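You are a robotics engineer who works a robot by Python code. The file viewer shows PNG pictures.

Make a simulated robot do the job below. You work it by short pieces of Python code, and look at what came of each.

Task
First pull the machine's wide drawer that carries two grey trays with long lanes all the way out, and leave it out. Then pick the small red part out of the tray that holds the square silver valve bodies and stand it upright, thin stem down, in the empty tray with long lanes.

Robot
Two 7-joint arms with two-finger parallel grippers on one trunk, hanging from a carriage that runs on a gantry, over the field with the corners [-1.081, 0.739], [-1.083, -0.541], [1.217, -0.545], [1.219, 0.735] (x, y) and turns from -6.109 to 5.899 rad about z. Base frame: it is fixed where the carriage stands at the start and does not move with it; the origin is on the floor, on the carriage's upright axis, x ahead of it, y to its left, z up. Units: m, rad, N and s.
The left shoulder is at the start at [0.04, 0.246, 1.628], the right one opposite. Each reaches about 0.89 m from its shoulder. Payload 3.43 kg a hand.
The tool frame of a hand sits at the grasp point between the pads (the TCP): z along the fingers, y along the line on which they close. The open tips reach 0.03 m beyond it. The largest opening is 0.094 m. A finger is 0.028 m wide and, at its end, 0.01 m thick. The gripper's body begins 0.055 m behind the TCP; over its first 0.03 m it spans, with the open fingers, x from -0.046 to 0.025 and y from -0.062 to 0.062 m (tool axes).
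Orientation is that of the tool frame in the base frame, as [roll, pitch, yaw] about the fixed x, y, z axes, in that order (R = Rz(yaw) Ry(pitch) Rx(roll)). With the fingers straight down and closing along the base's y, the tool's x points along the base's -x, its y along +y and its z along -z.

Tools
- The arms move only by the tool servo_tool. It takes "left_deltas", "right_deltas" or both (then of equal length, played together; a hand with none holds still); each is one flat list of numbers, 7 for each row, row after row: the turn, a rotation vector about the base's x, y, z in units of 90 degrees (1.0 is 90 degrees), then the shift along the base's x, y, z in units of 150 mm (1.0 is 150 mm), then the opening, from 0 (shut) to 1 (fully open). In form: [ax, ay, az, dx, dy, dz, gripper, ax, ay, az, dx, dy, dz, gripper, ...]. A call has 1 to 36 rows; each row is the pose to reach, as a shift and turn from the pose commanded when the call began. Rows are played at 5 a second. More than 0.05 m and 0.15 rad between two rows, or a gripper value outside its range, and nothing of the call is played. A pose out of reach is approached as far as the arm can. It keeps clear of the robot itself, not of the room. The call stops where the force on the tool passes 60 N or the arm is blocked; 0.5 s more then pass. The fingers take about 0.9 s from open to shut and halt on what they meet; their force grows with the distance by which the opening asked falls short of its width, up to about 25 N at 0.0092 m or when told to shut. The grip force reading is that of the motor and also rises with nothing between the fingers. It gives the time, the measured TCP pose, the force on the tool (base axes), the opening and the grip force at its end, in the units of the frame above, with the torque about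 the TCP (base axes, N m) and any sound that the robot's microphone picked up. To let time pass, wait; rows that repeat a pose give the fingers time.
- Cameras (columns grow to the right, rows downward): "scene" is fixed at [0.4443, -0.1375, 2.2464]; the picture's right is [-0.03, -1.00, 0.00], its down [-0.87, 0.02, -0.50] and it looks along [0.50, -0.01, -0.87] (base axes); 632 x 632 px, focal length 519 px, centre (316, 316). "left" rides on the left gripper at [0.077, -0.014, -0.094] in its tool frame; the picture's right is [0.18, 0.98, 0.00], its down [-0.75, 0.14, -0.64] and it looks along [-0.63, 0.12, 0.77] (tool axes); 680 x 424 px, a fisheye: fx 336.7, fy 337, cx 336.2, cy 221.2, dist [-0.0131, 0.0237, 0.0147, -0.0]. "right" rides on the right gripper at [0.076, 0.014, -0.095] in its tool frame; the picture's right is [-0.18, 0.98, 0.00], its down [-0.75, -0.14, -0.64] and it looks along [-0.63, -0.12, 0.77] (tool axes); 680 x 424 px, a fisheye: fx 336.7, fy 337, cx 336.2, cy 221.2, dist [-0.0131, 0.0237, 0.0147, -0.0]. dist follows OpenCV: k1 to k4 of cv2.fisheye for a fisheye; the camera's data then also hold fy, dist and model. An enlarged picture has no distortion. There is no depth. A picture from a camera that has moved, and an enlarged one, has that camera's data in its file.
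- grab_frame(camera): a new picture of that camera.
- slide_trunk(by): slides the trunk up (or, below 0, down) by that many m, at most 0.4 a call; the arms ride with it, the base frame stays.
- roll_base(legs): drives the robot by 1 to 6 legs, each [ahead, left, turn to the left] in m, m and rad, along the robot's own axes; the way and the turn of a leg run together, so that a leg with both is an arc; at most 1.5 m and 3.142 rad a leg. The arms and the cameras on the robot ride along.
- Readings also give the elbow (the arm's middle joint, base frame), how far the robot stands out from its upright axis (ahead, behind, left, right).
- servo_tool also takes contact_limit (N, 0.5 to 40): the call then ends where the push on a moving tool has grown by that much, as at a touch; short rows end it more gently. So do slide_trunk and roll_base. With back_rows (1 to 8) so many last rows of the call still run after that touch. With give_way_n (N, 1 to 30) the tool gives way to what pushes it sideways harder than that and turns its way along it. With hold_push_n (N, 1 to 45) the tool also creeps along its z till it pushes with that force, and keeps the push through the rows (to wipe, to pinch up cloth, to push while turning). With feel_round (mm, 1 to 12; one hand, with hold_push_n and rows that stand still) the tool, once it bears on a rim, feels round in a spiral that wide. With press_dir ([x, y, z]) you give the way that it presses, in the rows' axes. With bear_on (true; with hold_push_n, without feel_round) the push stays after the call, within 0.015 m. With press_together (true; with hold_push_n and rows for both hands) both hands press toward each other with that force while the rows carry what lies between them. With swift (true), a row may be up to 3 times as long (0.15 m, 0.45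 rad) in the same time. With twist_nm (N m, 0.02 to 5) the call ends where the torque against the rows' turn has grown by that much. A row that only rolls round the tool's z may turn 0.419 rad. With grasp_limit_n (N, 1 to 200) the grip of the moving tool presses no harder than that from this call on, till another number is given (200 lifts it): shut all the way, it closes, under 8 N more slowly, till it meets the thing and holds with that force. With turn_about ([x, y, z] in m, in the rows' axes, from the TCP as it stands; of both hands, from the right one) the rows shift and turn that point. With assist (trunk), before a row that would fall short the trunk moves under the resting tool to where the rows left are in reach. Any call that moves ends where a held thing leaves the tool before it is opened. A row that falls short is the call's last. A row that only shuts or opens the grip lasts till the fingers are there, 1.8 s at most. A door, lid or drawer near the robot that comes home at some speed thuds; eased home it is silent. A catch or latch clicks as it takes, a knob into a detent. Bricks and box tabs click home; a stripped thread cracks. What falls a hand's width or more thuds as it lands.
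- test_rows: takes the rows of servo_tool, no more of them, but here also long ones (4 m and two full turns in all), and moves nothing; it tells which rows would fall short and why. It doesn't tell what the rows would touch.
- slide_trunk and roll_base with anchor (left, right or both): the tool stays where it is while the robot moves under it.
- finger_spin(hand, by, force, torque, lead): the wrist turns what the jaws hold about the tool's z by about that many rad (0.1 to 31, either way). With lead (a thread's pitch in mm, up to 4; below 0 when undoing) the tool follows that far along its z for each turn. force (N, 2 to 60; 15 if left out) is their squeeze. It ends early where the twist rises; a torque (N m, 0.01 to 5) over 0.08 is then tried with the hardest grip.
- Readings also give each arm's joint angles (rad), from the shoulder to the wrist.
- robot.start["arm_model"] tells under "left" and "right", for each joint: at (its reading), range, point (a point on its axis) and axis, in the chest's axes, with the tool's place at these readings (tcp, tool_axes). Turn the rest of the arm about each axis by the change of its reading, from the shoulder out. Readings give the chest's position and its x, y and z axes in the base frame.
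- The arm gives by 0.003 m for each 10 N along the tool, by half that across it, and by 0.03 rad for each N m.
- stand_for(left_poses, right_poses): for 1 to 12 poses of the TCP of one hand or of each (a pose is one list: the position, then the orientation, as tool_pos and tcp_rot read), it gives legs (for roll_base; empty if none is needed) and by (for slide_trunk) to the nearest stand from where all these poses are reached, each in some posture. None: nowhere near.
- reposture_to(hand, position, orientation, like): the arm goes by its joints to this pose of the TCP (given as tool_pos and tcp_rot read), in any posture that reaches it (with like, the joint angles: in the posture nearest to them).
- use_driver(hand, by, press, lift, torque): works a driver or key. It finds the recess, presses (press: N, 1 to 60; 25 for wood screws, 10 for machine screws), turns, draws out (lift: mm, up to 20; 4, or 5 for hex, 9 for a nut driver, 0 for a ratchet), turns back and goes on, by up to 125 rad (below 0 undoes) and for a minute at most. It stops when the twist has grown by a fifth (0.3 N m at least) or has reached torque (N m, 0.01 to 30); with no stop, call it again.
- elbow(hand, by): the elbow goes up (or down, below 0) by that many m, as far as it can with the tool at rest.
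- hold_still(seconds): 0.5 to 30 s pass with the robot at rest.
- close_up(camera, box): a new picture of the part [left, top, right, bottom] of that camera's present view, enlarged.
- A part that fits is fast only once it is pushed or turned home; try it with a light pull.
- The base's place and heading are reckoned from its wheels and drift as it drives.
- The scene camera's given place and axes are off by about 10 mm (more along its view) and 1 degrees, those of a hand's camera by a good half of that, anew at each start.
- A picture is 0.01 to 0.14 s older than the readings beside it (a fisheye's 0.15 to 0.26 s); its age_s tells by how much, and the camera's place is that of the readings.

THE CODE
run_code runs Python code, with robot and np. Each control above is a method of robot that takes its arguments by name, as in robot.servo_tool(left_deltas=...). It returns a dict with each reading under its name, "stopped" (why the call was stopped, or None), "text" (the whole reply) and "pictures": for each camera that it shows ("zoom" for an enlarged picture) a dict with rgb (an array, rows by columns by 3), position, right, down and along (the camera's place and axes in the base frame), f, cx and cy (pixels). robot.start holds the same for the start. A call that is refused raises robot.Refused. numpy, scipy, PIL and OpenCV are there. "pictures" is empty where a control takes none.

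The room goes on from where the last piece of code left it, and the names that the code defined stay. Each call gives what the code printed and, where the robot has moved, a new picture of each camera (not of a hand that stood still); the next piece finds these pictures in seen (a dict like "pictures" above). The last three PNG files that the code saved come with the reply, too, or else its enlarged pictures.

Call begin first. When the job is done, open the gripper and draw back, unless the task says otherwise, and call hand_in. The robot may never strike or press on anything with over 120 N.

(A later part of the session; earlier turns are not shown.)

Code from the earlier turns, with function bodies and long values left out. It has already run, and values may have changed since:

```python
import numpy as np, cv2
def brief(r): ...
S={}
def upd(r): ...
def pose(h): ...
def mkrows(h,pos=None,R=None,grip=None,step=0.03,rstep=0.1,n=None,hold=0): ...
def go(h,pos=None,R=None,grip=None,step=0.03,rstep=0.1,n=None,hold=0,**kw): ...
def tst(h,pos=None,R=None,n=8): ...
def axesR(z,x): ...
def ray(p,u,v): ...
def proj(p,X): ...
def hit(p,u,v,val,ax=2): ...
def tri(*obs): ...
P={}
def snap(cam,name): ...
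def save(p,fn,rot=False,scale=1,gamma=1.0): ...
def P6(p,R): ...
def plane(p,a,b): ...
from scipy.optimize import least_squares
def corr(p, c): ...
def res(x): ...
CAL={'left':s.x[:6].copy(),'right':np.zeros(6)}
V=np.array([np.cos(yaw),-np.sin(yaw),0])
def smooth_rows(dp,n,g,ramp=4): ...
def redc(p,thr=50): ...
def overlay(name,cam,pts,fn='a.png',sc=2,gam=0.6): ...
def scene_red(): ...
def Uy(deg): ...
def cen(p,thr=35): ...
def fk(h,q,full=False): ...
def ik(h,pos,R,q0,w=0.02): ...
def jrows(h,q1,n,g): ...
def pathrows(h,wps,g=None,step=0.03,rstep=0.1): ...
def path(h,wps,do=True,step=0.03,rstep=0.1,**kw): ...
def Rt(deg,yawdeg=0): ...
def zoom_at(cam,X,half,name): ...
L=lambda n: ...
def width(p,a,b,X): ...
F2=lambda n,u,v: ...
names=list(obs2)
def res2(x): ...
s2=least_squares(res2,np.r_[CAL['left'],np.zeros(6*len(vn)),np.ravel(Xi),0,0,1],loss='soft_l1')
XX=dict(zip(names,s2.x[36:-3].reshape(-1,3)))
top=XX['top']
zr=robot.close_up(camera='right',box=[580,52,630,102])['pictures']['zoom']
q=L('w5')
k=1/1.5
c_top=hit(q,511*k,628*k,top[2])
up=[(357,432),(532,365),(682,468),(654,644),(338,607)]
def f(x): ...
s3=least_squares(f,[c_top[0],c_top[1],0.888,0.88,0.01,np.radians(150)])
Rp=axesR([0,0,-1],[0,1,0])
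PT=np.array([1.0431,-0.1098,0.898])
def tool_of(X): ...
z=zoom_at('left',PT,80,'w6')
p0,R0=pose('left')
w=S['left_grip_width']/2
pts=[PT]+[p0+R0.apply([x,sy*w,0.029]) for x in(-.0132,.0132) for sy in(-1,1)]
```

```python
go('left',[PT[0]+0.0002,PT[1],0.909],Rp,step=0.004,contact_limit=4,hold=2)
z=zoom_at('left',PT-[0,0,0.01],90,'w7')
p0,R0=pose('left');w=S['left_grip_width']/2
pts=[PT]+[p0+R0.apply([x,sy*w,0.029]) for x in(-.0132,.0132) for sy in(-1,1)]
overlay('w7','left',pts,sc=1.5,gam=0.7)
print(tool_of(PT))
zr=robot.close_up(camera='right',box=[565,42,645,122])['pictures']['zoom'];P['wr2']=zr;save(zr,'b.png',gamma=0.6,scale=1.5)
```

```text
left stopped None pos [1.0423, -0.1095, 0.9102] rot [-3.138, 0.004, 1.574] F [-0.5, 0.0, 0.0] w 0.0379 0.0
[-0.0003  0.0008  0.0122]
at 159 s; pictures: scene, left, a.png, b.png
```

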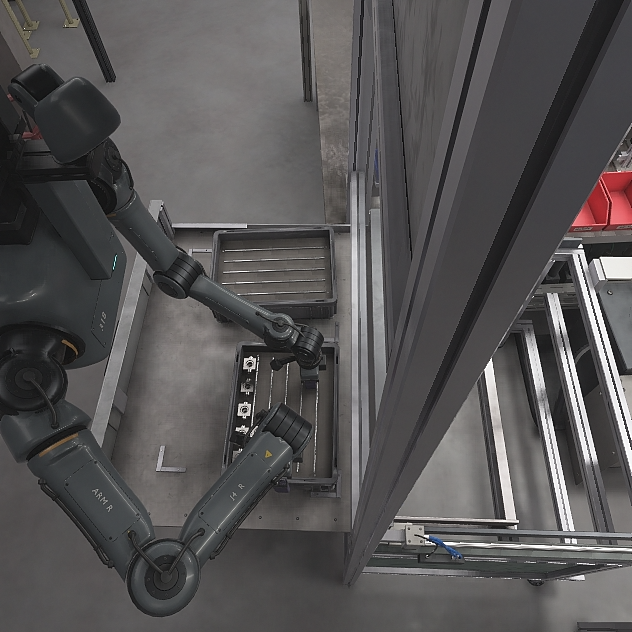

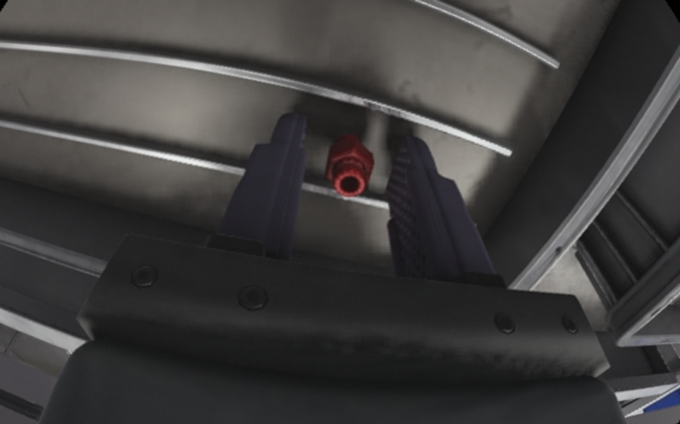

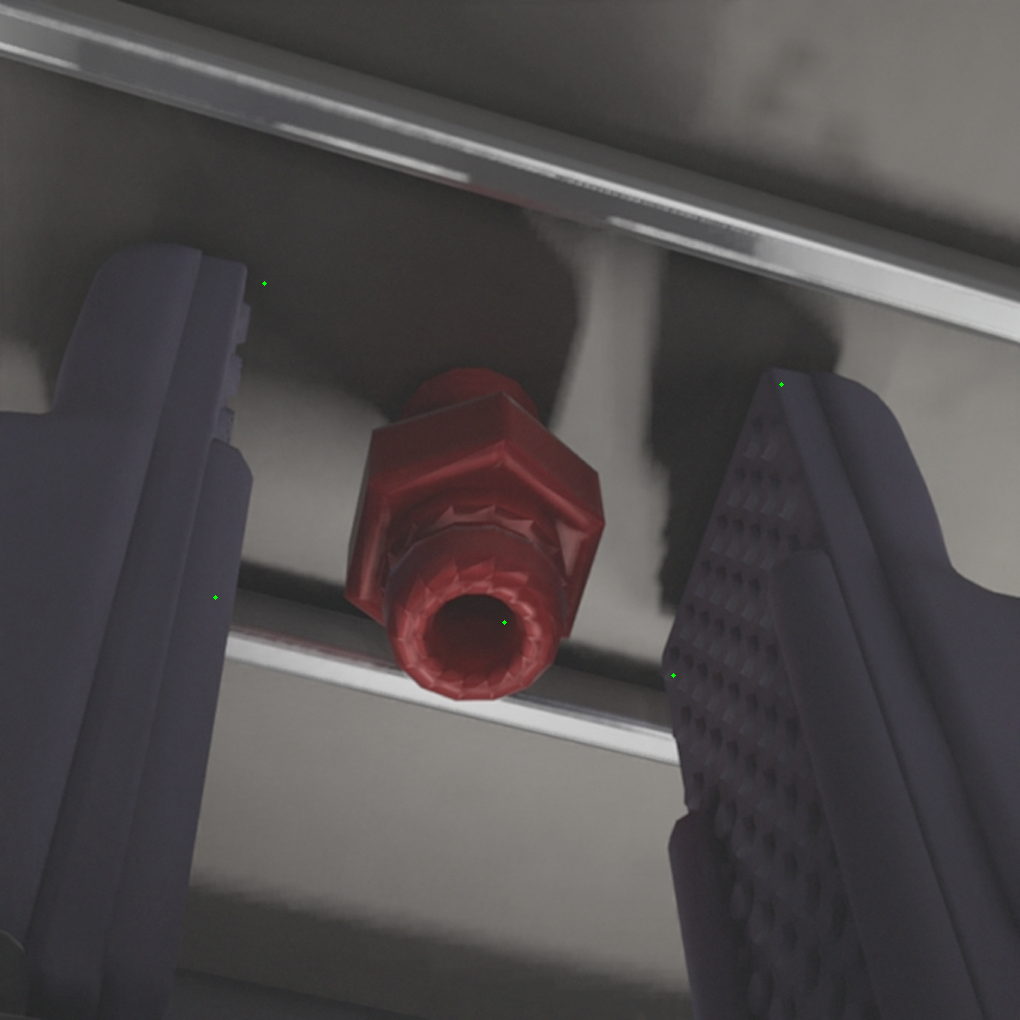

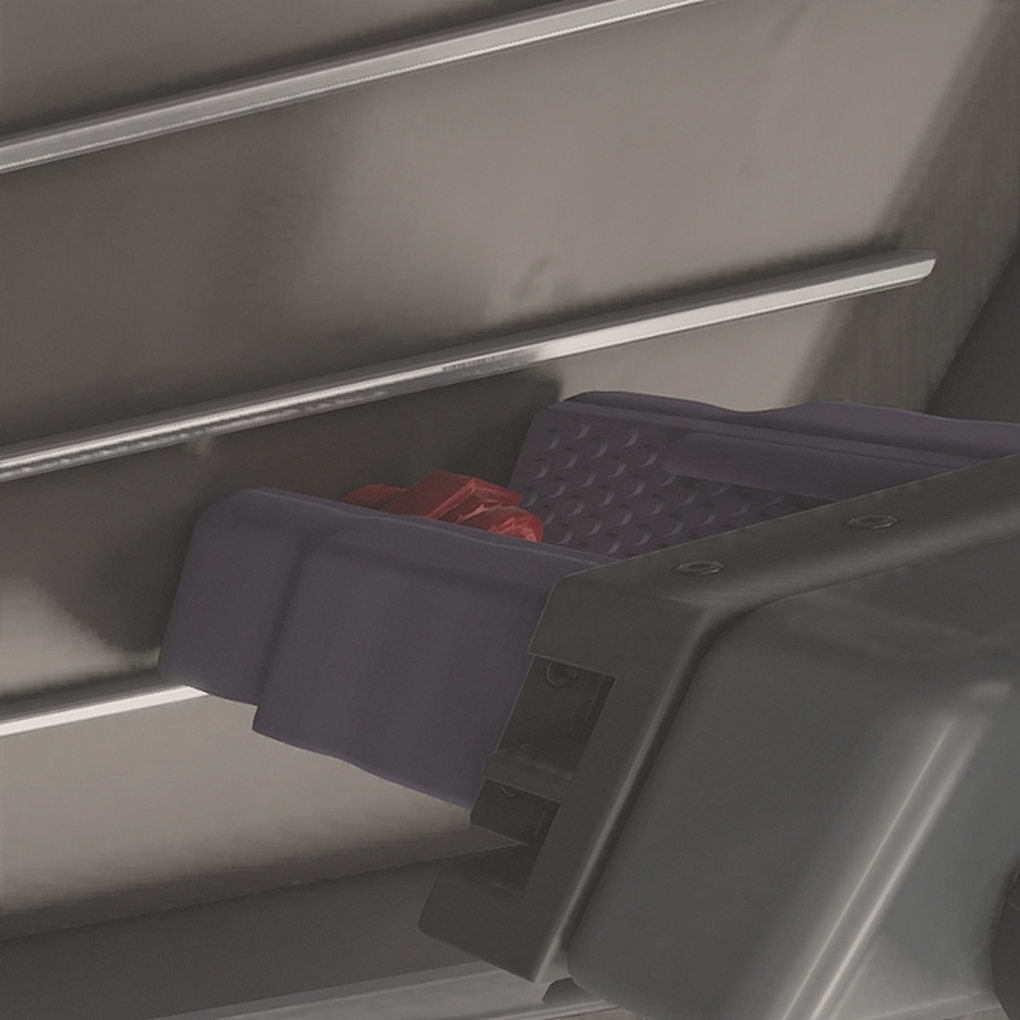

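```python
p0,R0=pose('left')
go('left',p0+[0,0,-0.0028],None,n=2,contact_limit=4,hold=2)
z=zoom_at('left',PT-[0,0,0.01],90,'w8');save(z,'a.png',gamma=0.6)
go('left',grip=0.26,hold=3)
z=zoom_at('left',PT-[0,0,0.01],90,'w9');save(z,'b.png',gamma=0.6,scale=1.5)
```

```text
left stopped None pos [1.044, -0.1091, 0.9061] rot [-3.138, 0.004, 1.574] F [-0.1, 0.1, 0.5] w 0.0379 0.1
left stopped None pos [1.0439, -0.1094, 0.9061] rot [-3.138, -0.008, 1.572] F [-0.2, 0.6, 0.1] w 0.0241 0.1
at 161 s; pictures: scene, left, a.png, b.png
```

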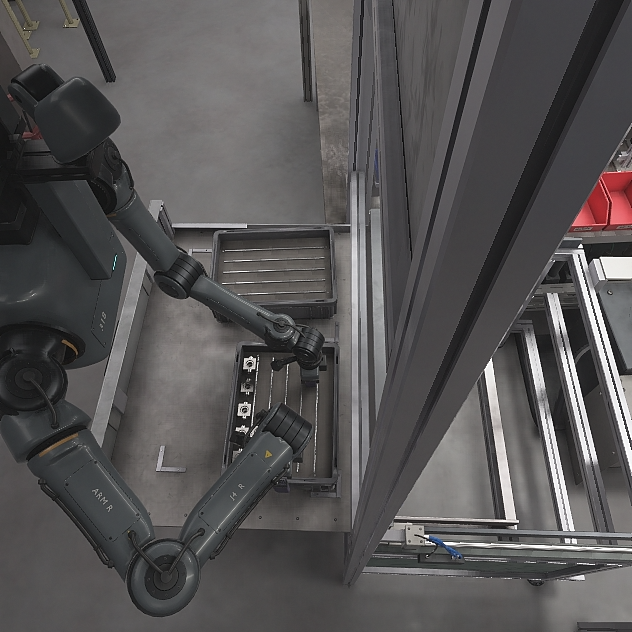

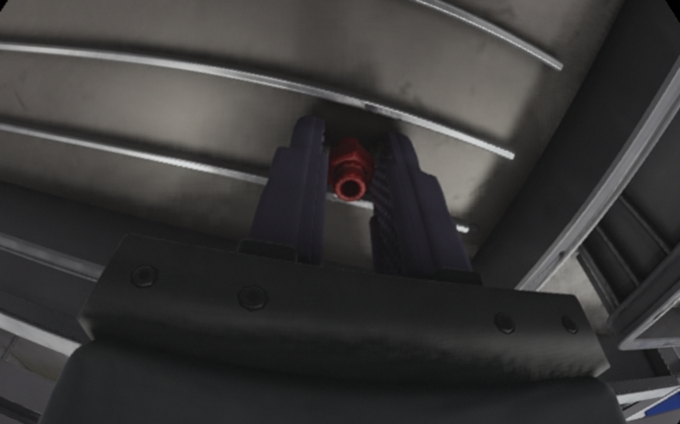

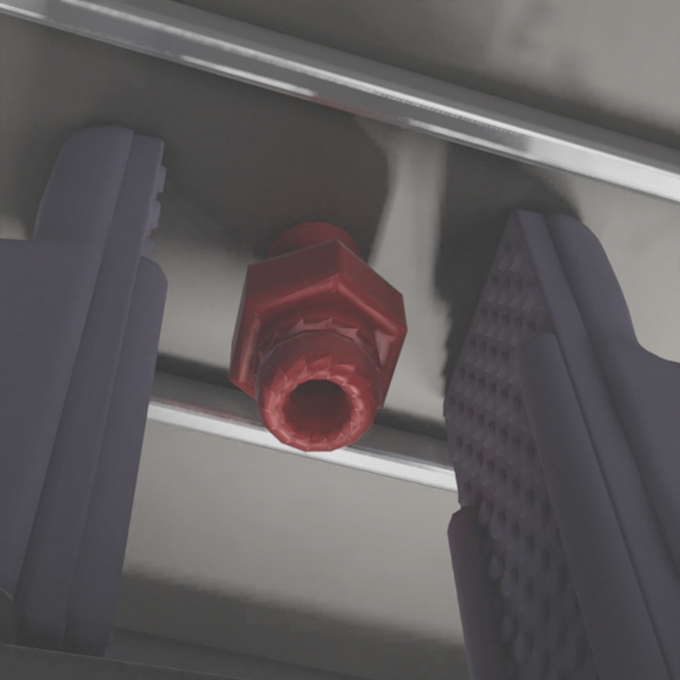

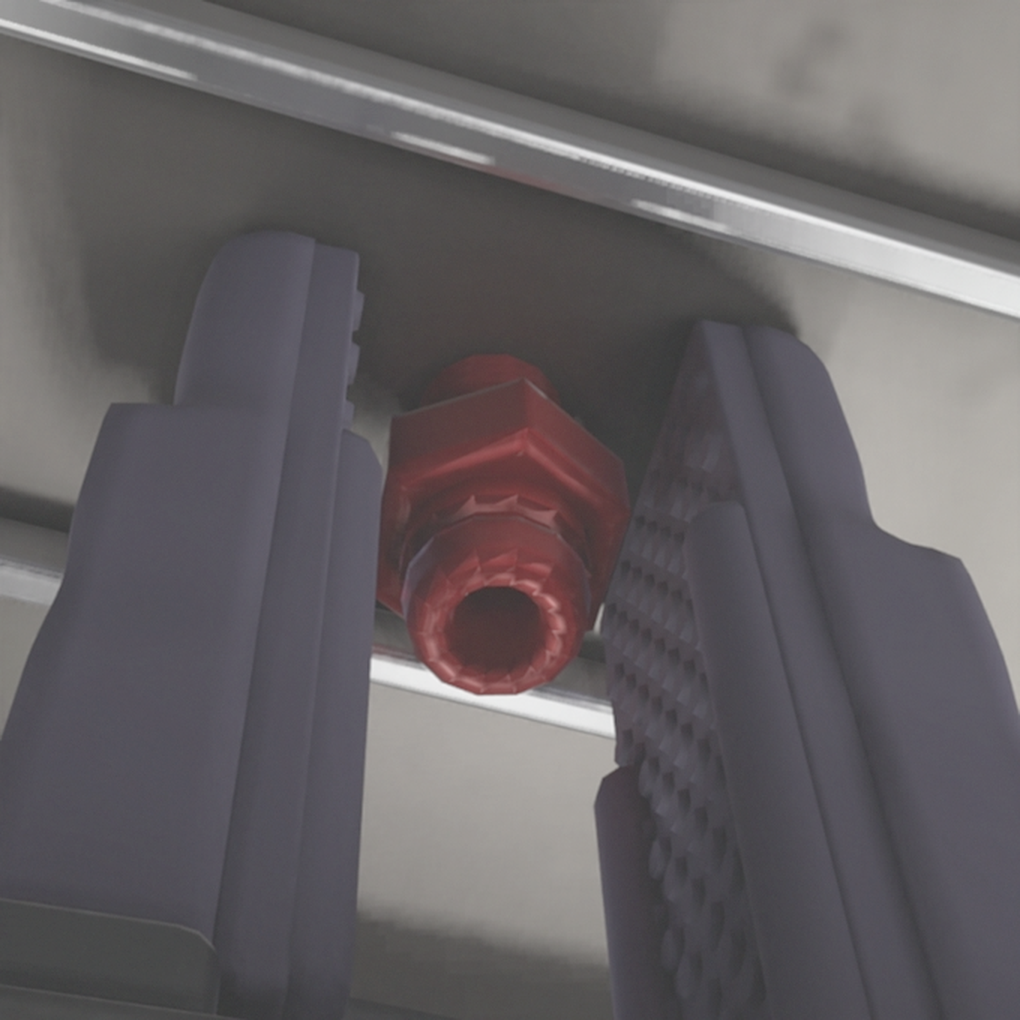

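```python
r=go('left',grip=0.0,hold=5,grasp_limit_n=7)
GRASP=pose('left')
z=zoom_at('left',PT-[0,0,0.01],90,'w10');save(z,'a.png',gamma=0.6)
p0,R0=pose('left')
rows=smooth_rows([0,0,0.05],14,0.0)
r=upd(robot.servo_tool(left_deltas=rows));print(r['stopped'],r['left_tool_pos'],r['left_grip_width'],r['left_finger_force'],r['left_contact_force'])
z=zoom_at('left',PT+[0,0,0.04],90,'w11');save(z,'b.png',gamma=0.6)
```

```text
left stopped None pos [1.044, -0.1093, 0.9061] rot [-3.138, -0.008, 1.572] F [0.9, 0.5, -0.9] w 0.0165 7.2
None [1.0428, -0.1092, 0.9562] 0.0165 7.9 [0.0, 0.5, 0.0]
at 167 s; pictures: scene, left, a.png, b.png
```

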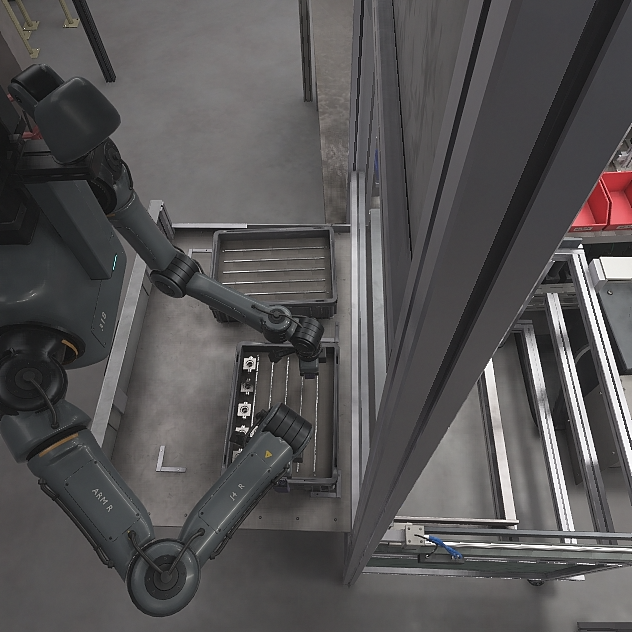

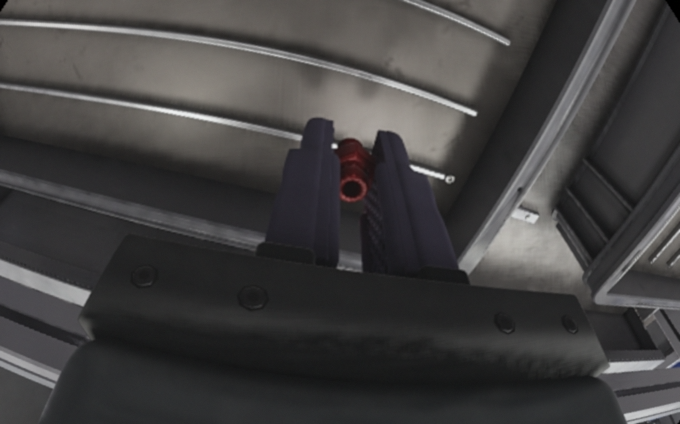

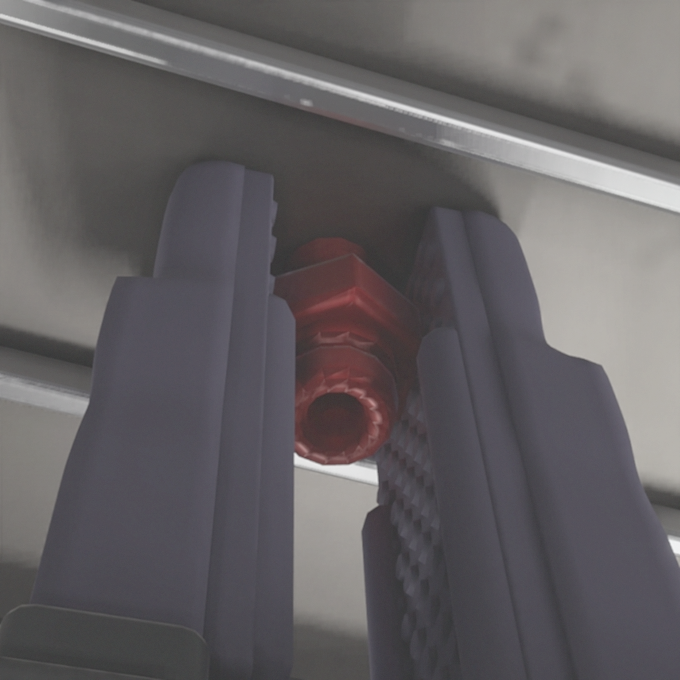

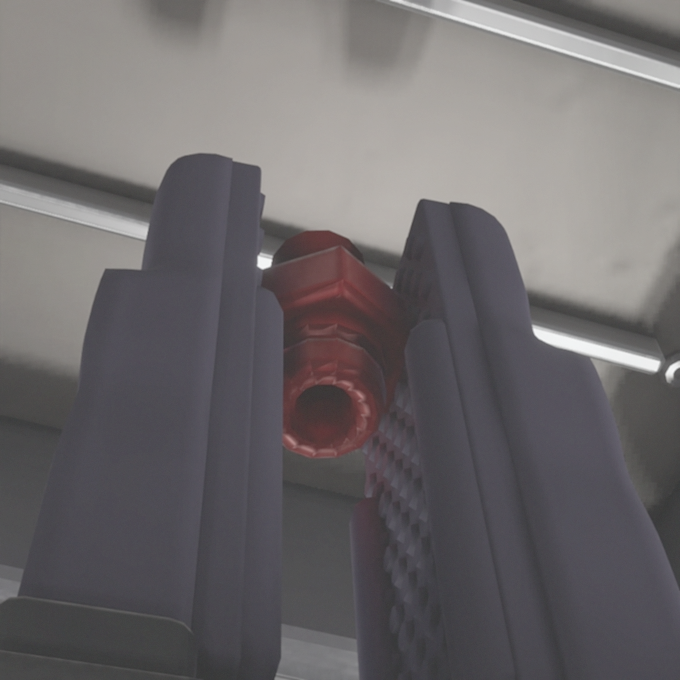

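```python
Rq=axesR([0,0,-1],V)
ok=path('left',[([1.06,-0.08,1.02],Rp),([1.17,-0.02,1.06],Rq)],step=0.015,rstep=0.08)
a=np.radians(40)
Rr=axesR([np.sin(a),0,-np.cos(a)],[-1,0,0])
if ok: ok=path('right',[([0.90,0.0,1.06],Rr)])
if ok:
    p0,R0=pose('left');X=p0+R0.apply([0,0,0.025])
    z=zoom_at('right',X,35,'side');save(z,'a.png',gamma=0.6,rot=True,scale=1.5)
```

```text
left stopped None pos [1.1705, -0.0198, 1.0611] rot [3.138, 0.009, -0.083] F [0.5, 0.5, -0.2] w 0.0165 q [1.234, 0.654, -1.817, 1.911, -1.215, -0.4, 1.136] elb [1.4365, 0.0348, 1.4243]
right stopped None pos [0.898, 0.0005, 1.0595] rot [-3.141, 0.699, 3.137] F [0.2, 0.9, 0.6] w 0.094 q [0.852, 0.941, -1.552, 1.927, -0.635, -0.061, 0.684] elb [0.5081, 0.1402, 1.3784]
at 178 s; pictures: scene, right, left, a.png
```

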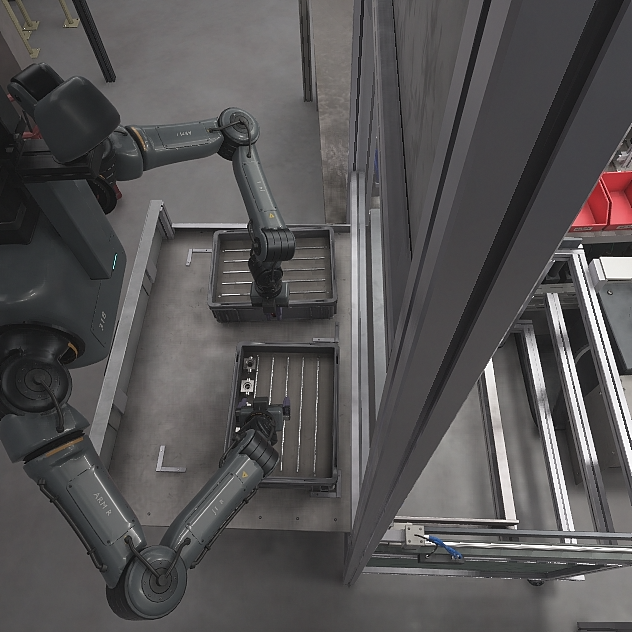

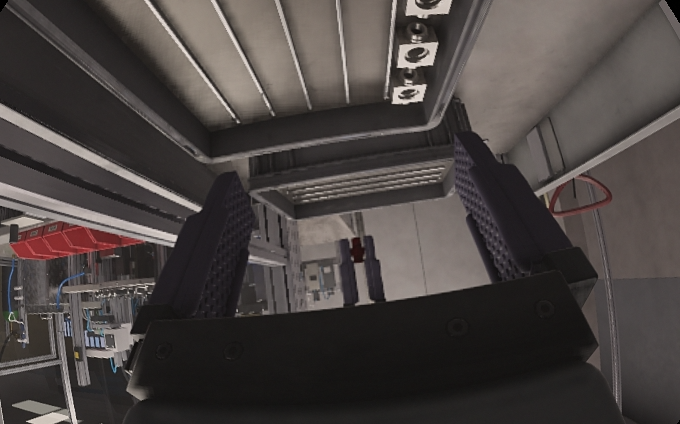

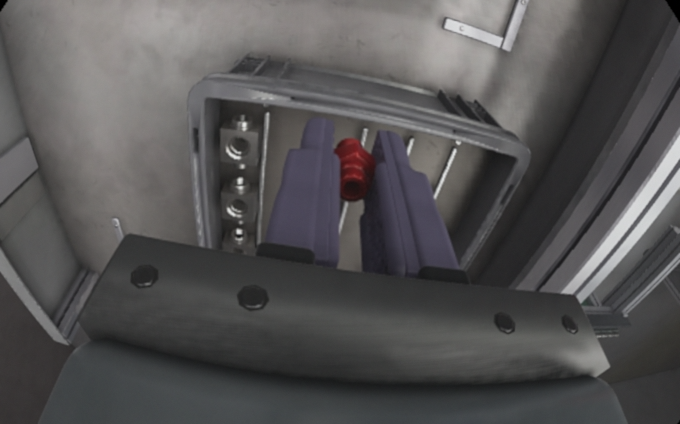

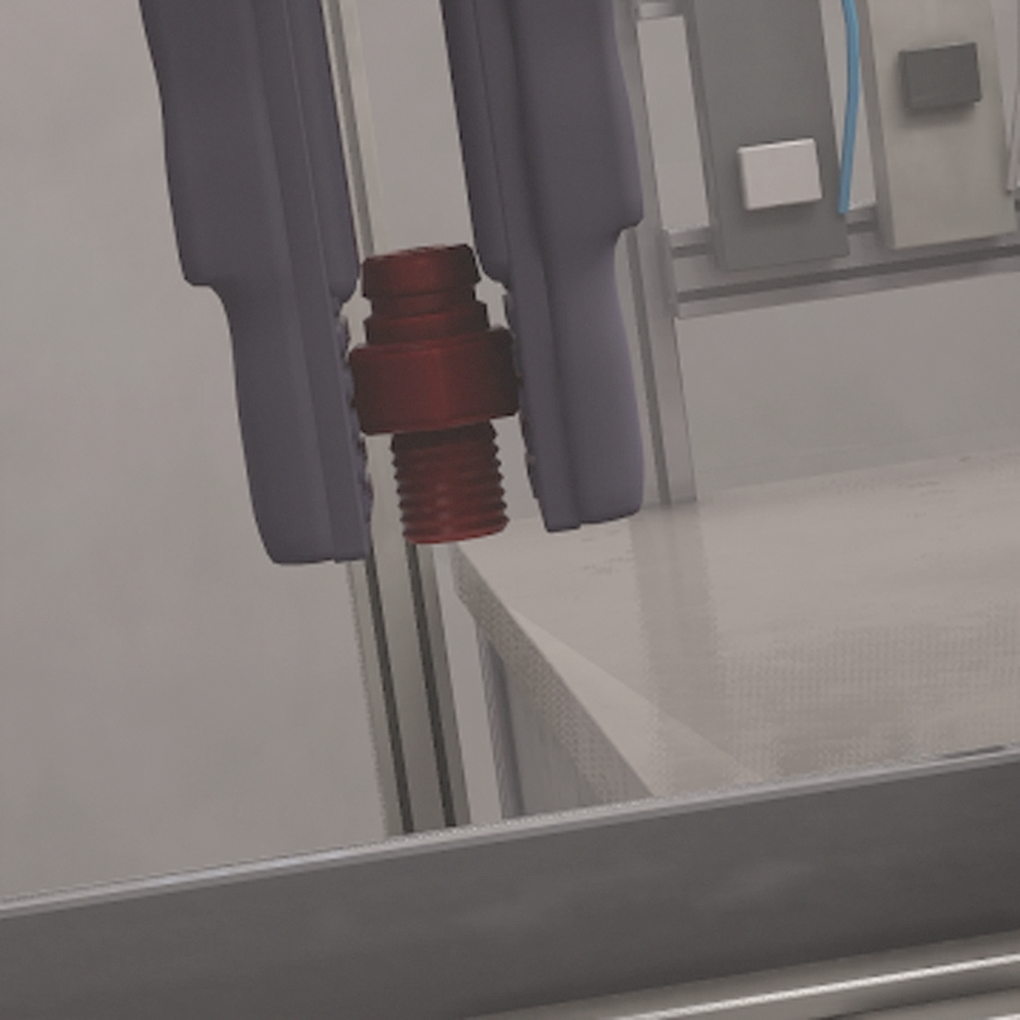

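```python
def res3(x):
    o=res2(x);X=x[36:-3].reshape(-1,3)
    return np.r_[o,(X[names.index('speck')][2]-0.875)/0.0005,(X[names.index('top')][2]-0.905)/0.0005]
s3=least_squares(res3,s2.x,loss='soft_l1');print(s3.cost,s3.x[:6],s3.x[-3:]);print(s3.x[6:36].reshape(-1,6))
XX3=dict(zip(names,s3.x[36:-3].reshape(-1,3)))
for k in names: print(k,XX3[k])
CAL['left']=s3.x[:6].copy()
ok=path('left',[([1.36,0.02,1.01],Rq)],step=0.015)
snap('left','e1');save(P['e1'],'a.png',scale=2,gamma=0.8)
```

```text
37.750118925642184 [-0.0058  0.0079  0.0049 -0.0085  0.0058 -0.0164] [ 0.0003 -0.0055  0.9641]
[[ 0.0003  0.0001 -0.0012  0.0006  0.0005  0.0005]
 [ 0.      0.     -0.001   0.0009 -0.0027  0.0021]
 [-0.0005  0.0004  0.0007 -0.0024  0.0073 -0.028 ]
 [ 0.0001  0.      0.001  -0.0007 -0.0022  0.0046]
 [ 0.0001 -0.      0.0002 -0.0005  0.0011 -0.0025]]
top [ 1.043  -0.109   0.9049]
speck [ 1.0591 -0.077   0.875 ]
screw [ 1.1159 -0.1379  0.8775]
r4R [ 1.1131 -0.091   0.8804]
r3R [ 1.1167 -0.047   0.88  ]
r2R [ 1.1198 -0.0024  0.8796]
r3L [ 0.7944 -0.0198  0.8889]
r4L [ 0.7857 -0.0659  0.8835]
slotR [ 1.0862 -0.1907  0.9133]
slotL [ 0.7965 -0.1675  0.9142]
hole [1.148  0.0175 0.9156]
hole2 [ 1.1417 -0.1151  0.9128]
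left stopped None pos [1.3587, 0.0203, 1.01] rot [3.14, 0.001, -0.087] F [-0.8, 0.3, 0.8] w 0.0165 q [1.141, 1.141, -1.916, 1.902, -0.902, -0.391, 0.579] elb [1.5535, 0.1544, 1.4445]
at 181 s; pictures: scene, left, a.png
```

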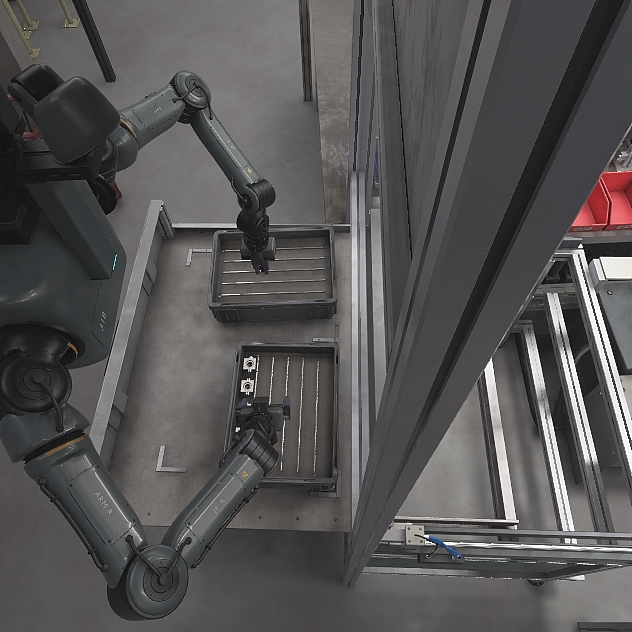

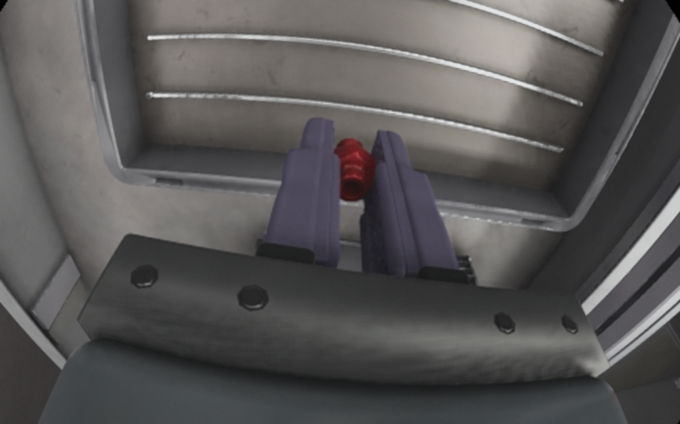

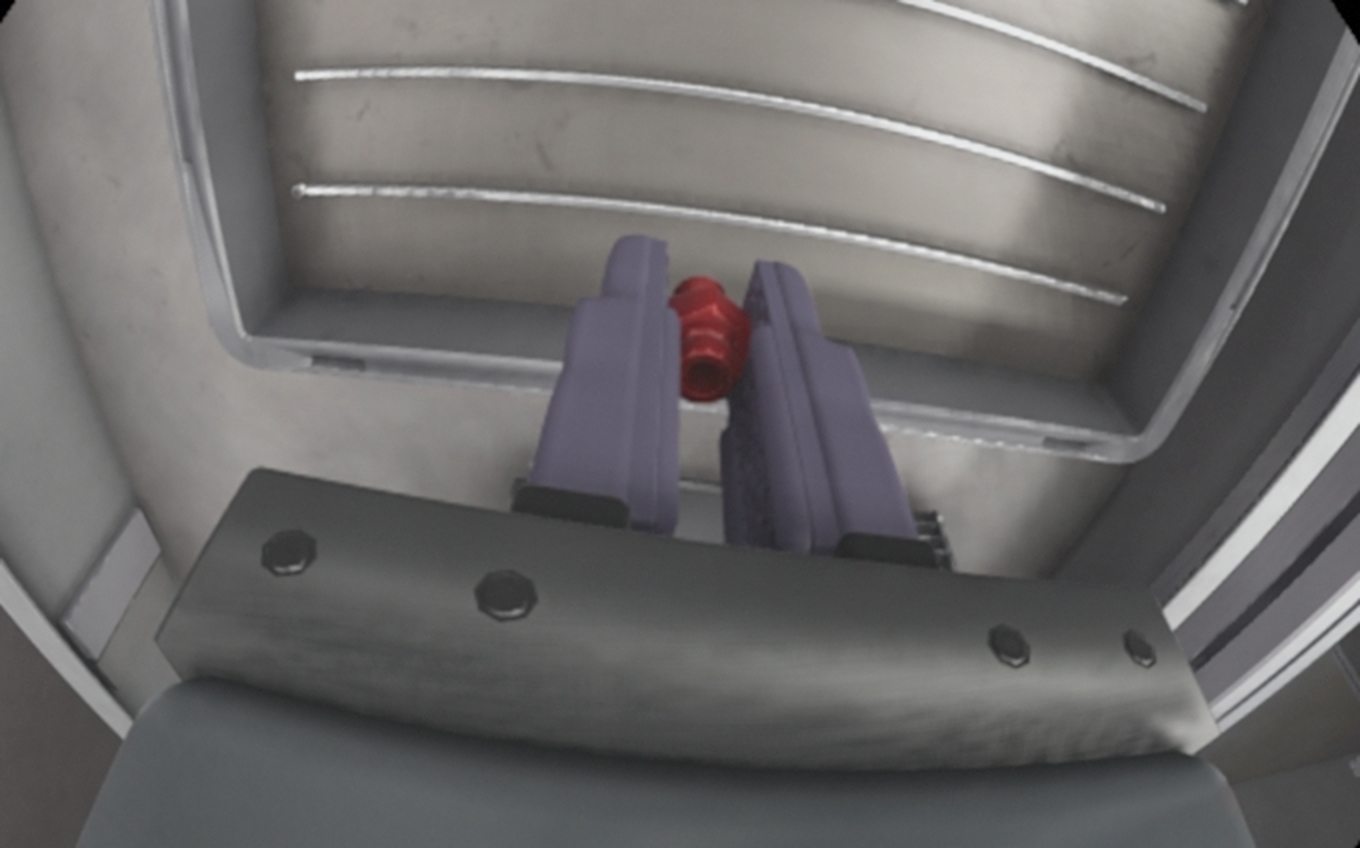

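```python
q=L('e1');h2=lambda q,u,v,z=0.880: hit(q,(u-.5)/2,(v-.5)/2,z)
A0,A1=h2(q,303,190),h2(q,1126,300);B0,B1=h2(q,297,76),h2(q,1164,208);C1=h2(q,1205,108)
print(A0,A1,B0,B1,C1)
for a,b in((A0,A1),(B0,B1)): print(np.linalg.norm(a-b),np.degrees(np.arctan2(a[0]-b[0],a[1]-b[1])))
ok=path('left',[([1.40,0.02,0.975],Rq)],step=0.012)
snap('left','e2');save(P['e2'],'a.png',scale=2,gamma=0.8)
overlay('e2','left',[A0+(A1-A0)*k for k in np.linspace(0,1,9)]+[B0+(B1-B0)*k for k in np.linspace(0,1,9)]+[C1],gam=0.8)
```

```text
[1.3433 0.1628 0.88  ] [ 1.3398 -0.1756  0.88  ] [1.3874 0.1601 0.88  ] [ 1.3841 -0.1739  0.88  ] [ 1.4286 -0.1742  0.88  ]
0.33845731412373375 0.5925511014437529
0.3339864849406909 0.5603314252855023
left stopped None pos [1.4012, 0.0178, 0.9743] rot [3.141, -0.006, -0.086] F [0.3, -0.2, -0.4] w 0.0165 q [1.11, 1.145, -1.979, 1.763, -0.777, -0.332, 0.445] elb [1.5511, 0.1623, 1.4431]
at 183 s; pictures: scene, left, a.png
```

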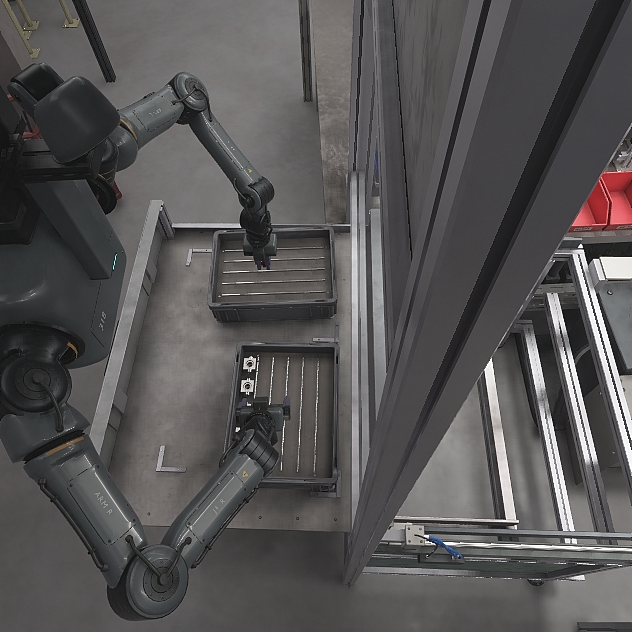

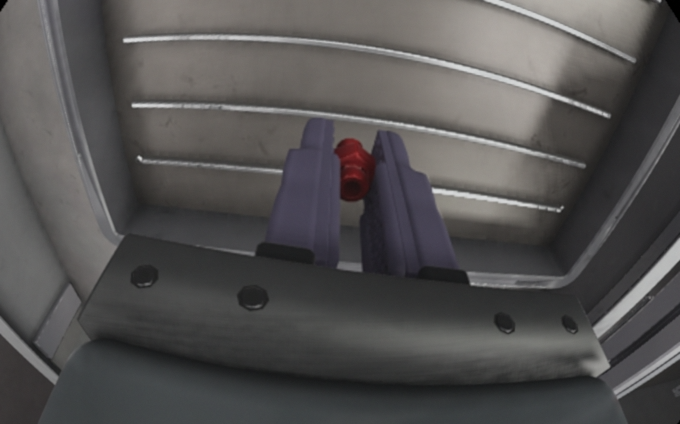

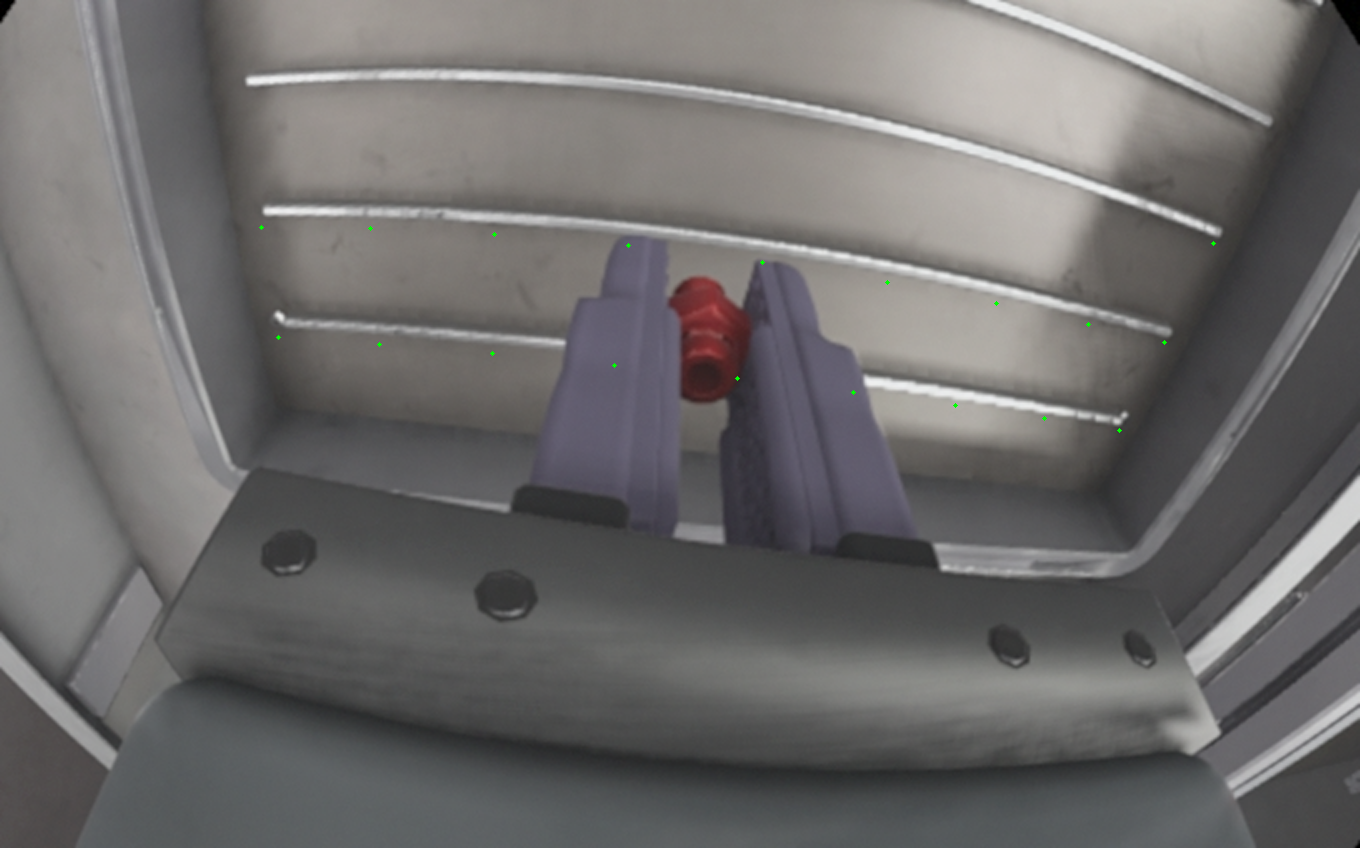

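```python
o=lambda n,u,v:(L(n),(u-.5)/2,(v-.5)/2)
for nm,a,b in [('B0',(297,76),(265,211)),('B1',(1164,208),(1170,331)),('C1',(1205,108),(1220,232)),('A1',(1126,300),(1122,421))]:
    print(nm,tri(o('e1',*a),o('e2',*b)))
q=L('e2')
for z_ in (0.872,0.88):
    print(z_,h2(q,700,236,z_),h2(q,720,97,z_))
Rl_=axesR([0,0,-1],[np.cos(0.01),-np.sin(0.01),0])
ok=path('left',[([1.410,0.02,0.94],Rl_)],step=0.008,rstep=0.03)
snap('left','e3');save(P['e3'],'a.png',scale=2,gamma=0.8)
```

```text
B0 (array([1.3828, 0.1755, 0.8533]), [0.0002, 0.0002])
B1 (array([ 1.3803, -0.1956,  0.8577]), [0.0011, 0.0011])
C1 (array([ 1.4295, -0.1941,  0.8599]), [0.0013, 0.0013])
A1 (array([ 1.3327, -0.193 ,  0.8615]), [0.0003, 0.0003])
0.872 [1.3889 0.0131 0.872 ] [1.4341 0.0133 0.872 ]
0.88 [1.3921 0.0138 0.88  ] [1.4355 0.014  0.88  ]
left stopped None pos [1.4092, 0.0219, 0.9402] rot [-3.14, -0.001, -0.012] F [0.3, 0.2, -0.7] w 0.0165 q [1.031, 1.101, -1.977, 1.658, -0.691, -0.302, 0.464] elb [1.545, 0.1526, 1.4229]
at 184 s; pictures: scene, left, a.png
```

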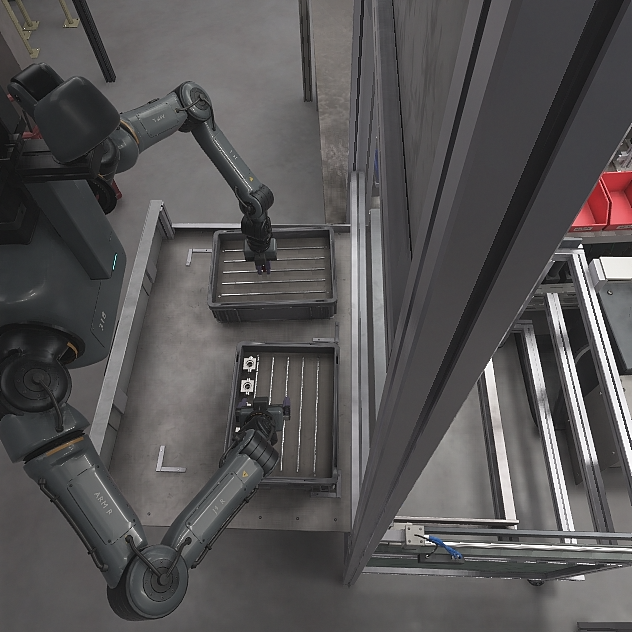

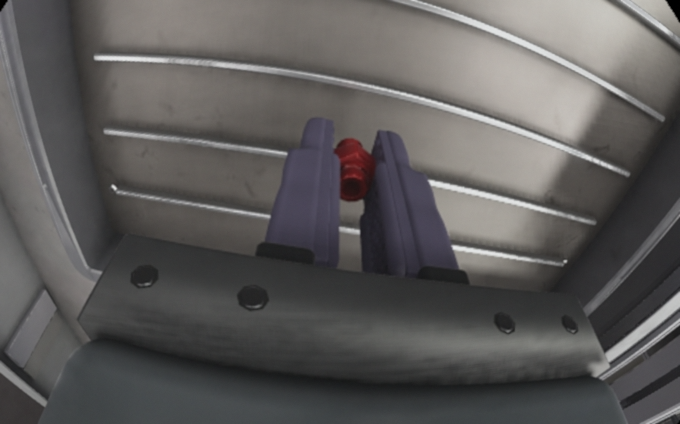

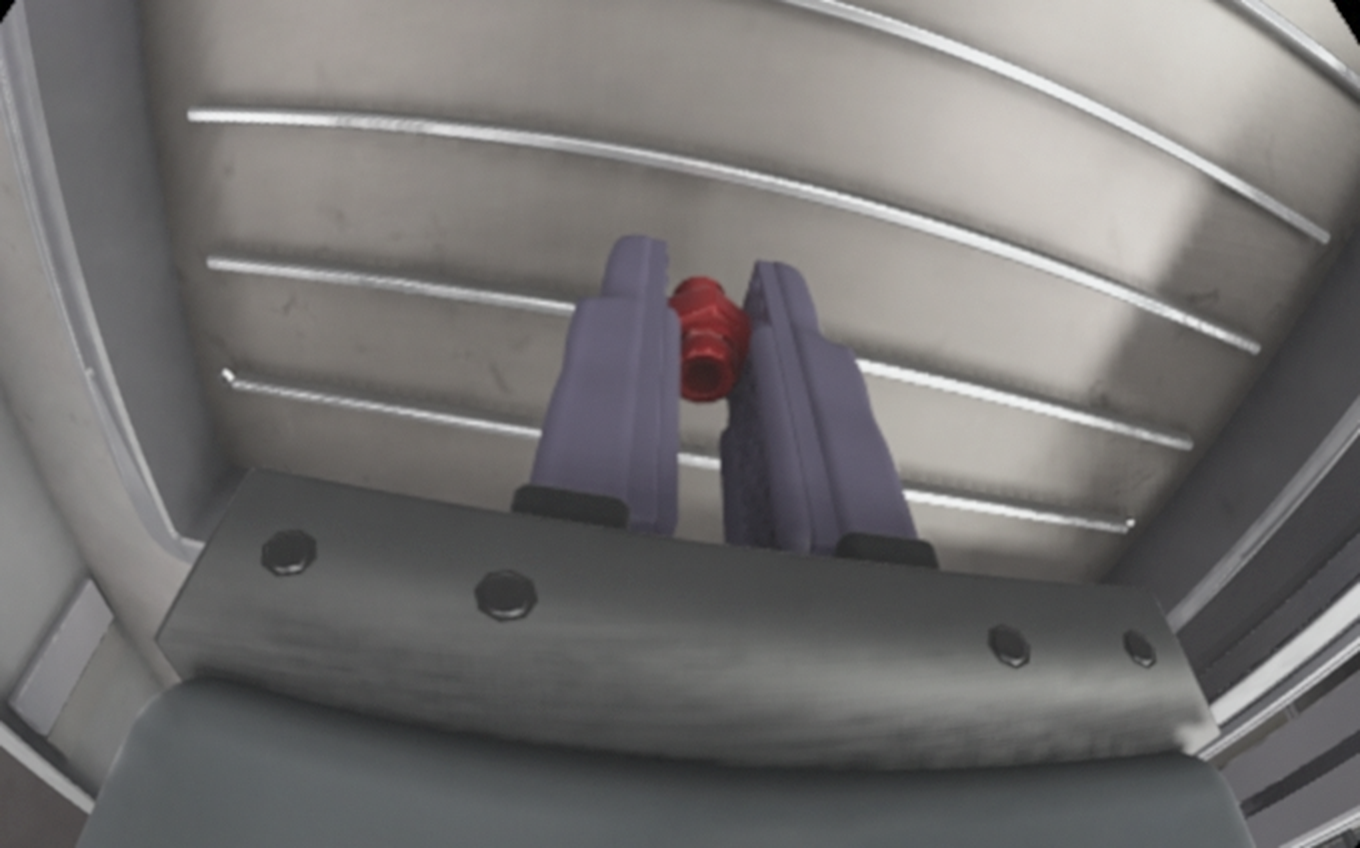

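```python
def lane(name,ra,rb,zs):
    q=L(name)
    for z_ in zs:
        out=[]
        for pts in (ra,rb):
            X=np.array([h2(q,u,v,z_) for u,v in pts]);k=np.polyfit(X[:,1],X[:,0],1);out.append((np.polyval(k,S['left_tool_pos'][1]),np.degrees(np.arctan(k[0])),np.ptp(X[:,1])))
        print(z_,np.round(out,4).tolist(),'pitch',round(out[1][0]-out[0][0],4),'mid',round((out[1][0]+out[0][0])/2,4),'tcp x',S['left_tool_pos'][0])
lane('e3',[(210,263),(570,307),(865,367),(1190,444)],[(190,114),(570,146),(865,207),(1258,349)],(0.87,0.875,0.88))
save(P['w10_full'],'a.png',scale=2,gamma=0.7)
```

```text
0.87 [[1.3819, 0.6721, 0.3565], [1.4292, 0.6214, 0.3575]] pitch 0.0472 mid 1.4056 tcp x 1.4092
0.875 [[1.3848, 0.6721, 0.3457], [1.4306, 0.6214, 0.3466]] pitch 0.0458 mid 1.4077 tcp x 1.4092
0.88 [[1.3877, 0.6721, 0.3348], [1.4321, 0.6214, 0.3358]] pitch 0.0444 mid 1.4099 tcp x 1.4092
at 184 s; pictures: a.png
```

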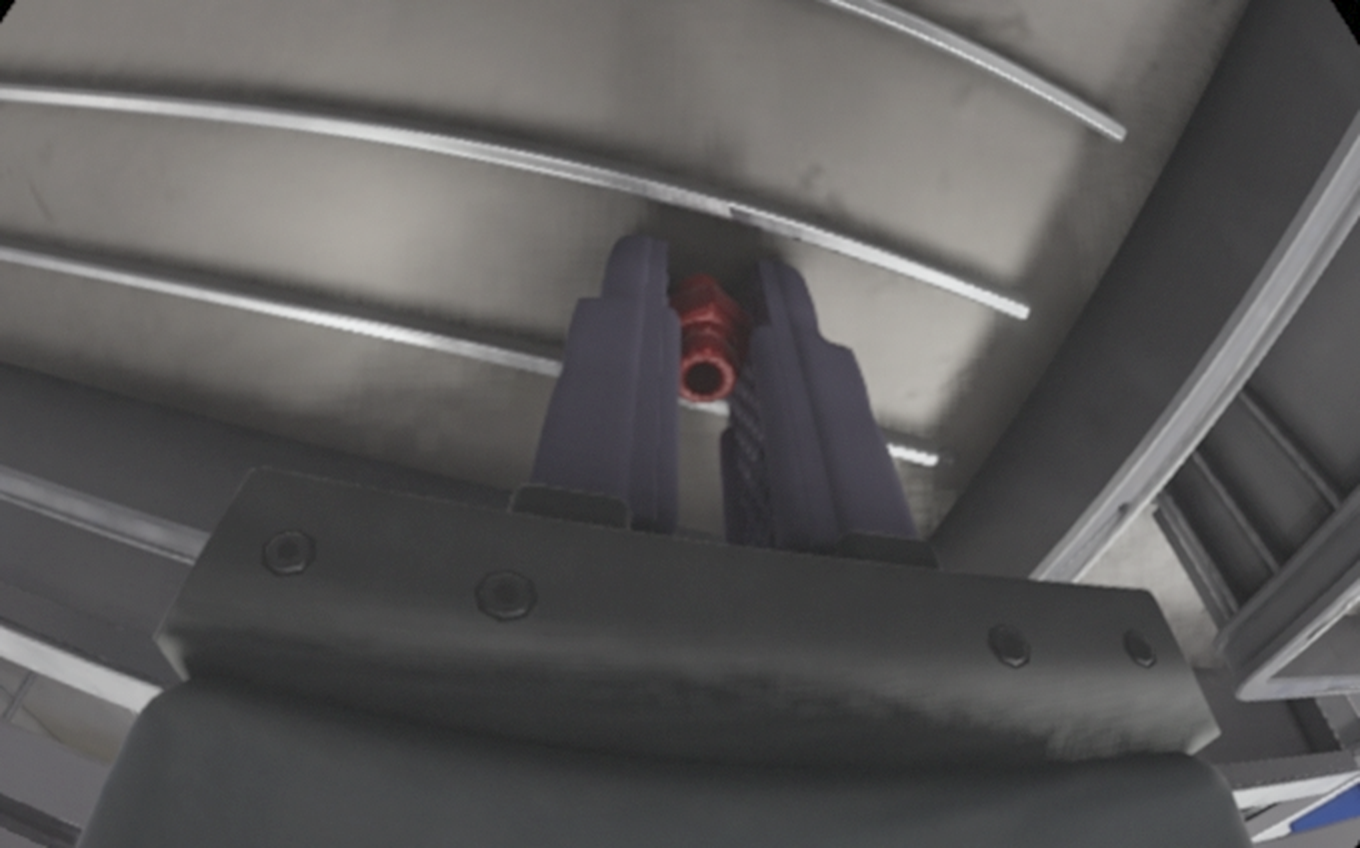

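```python
go('left',[1.4098,0.021,0.917],Rl_,step=0.004,contact_limit=3,hold=2)
snap('left','e4');save(P['e4'],'a.png',scale=2,gamma=0.7)
```

```text
left stopped None pos [1.4088, 0.021, 0.917] rot [3.141, -0.001, -0.014] F [-1.1, -0.1, -0.2] w 0.0165 7.1
at 186 s; pictures: scene, left, a.png
```

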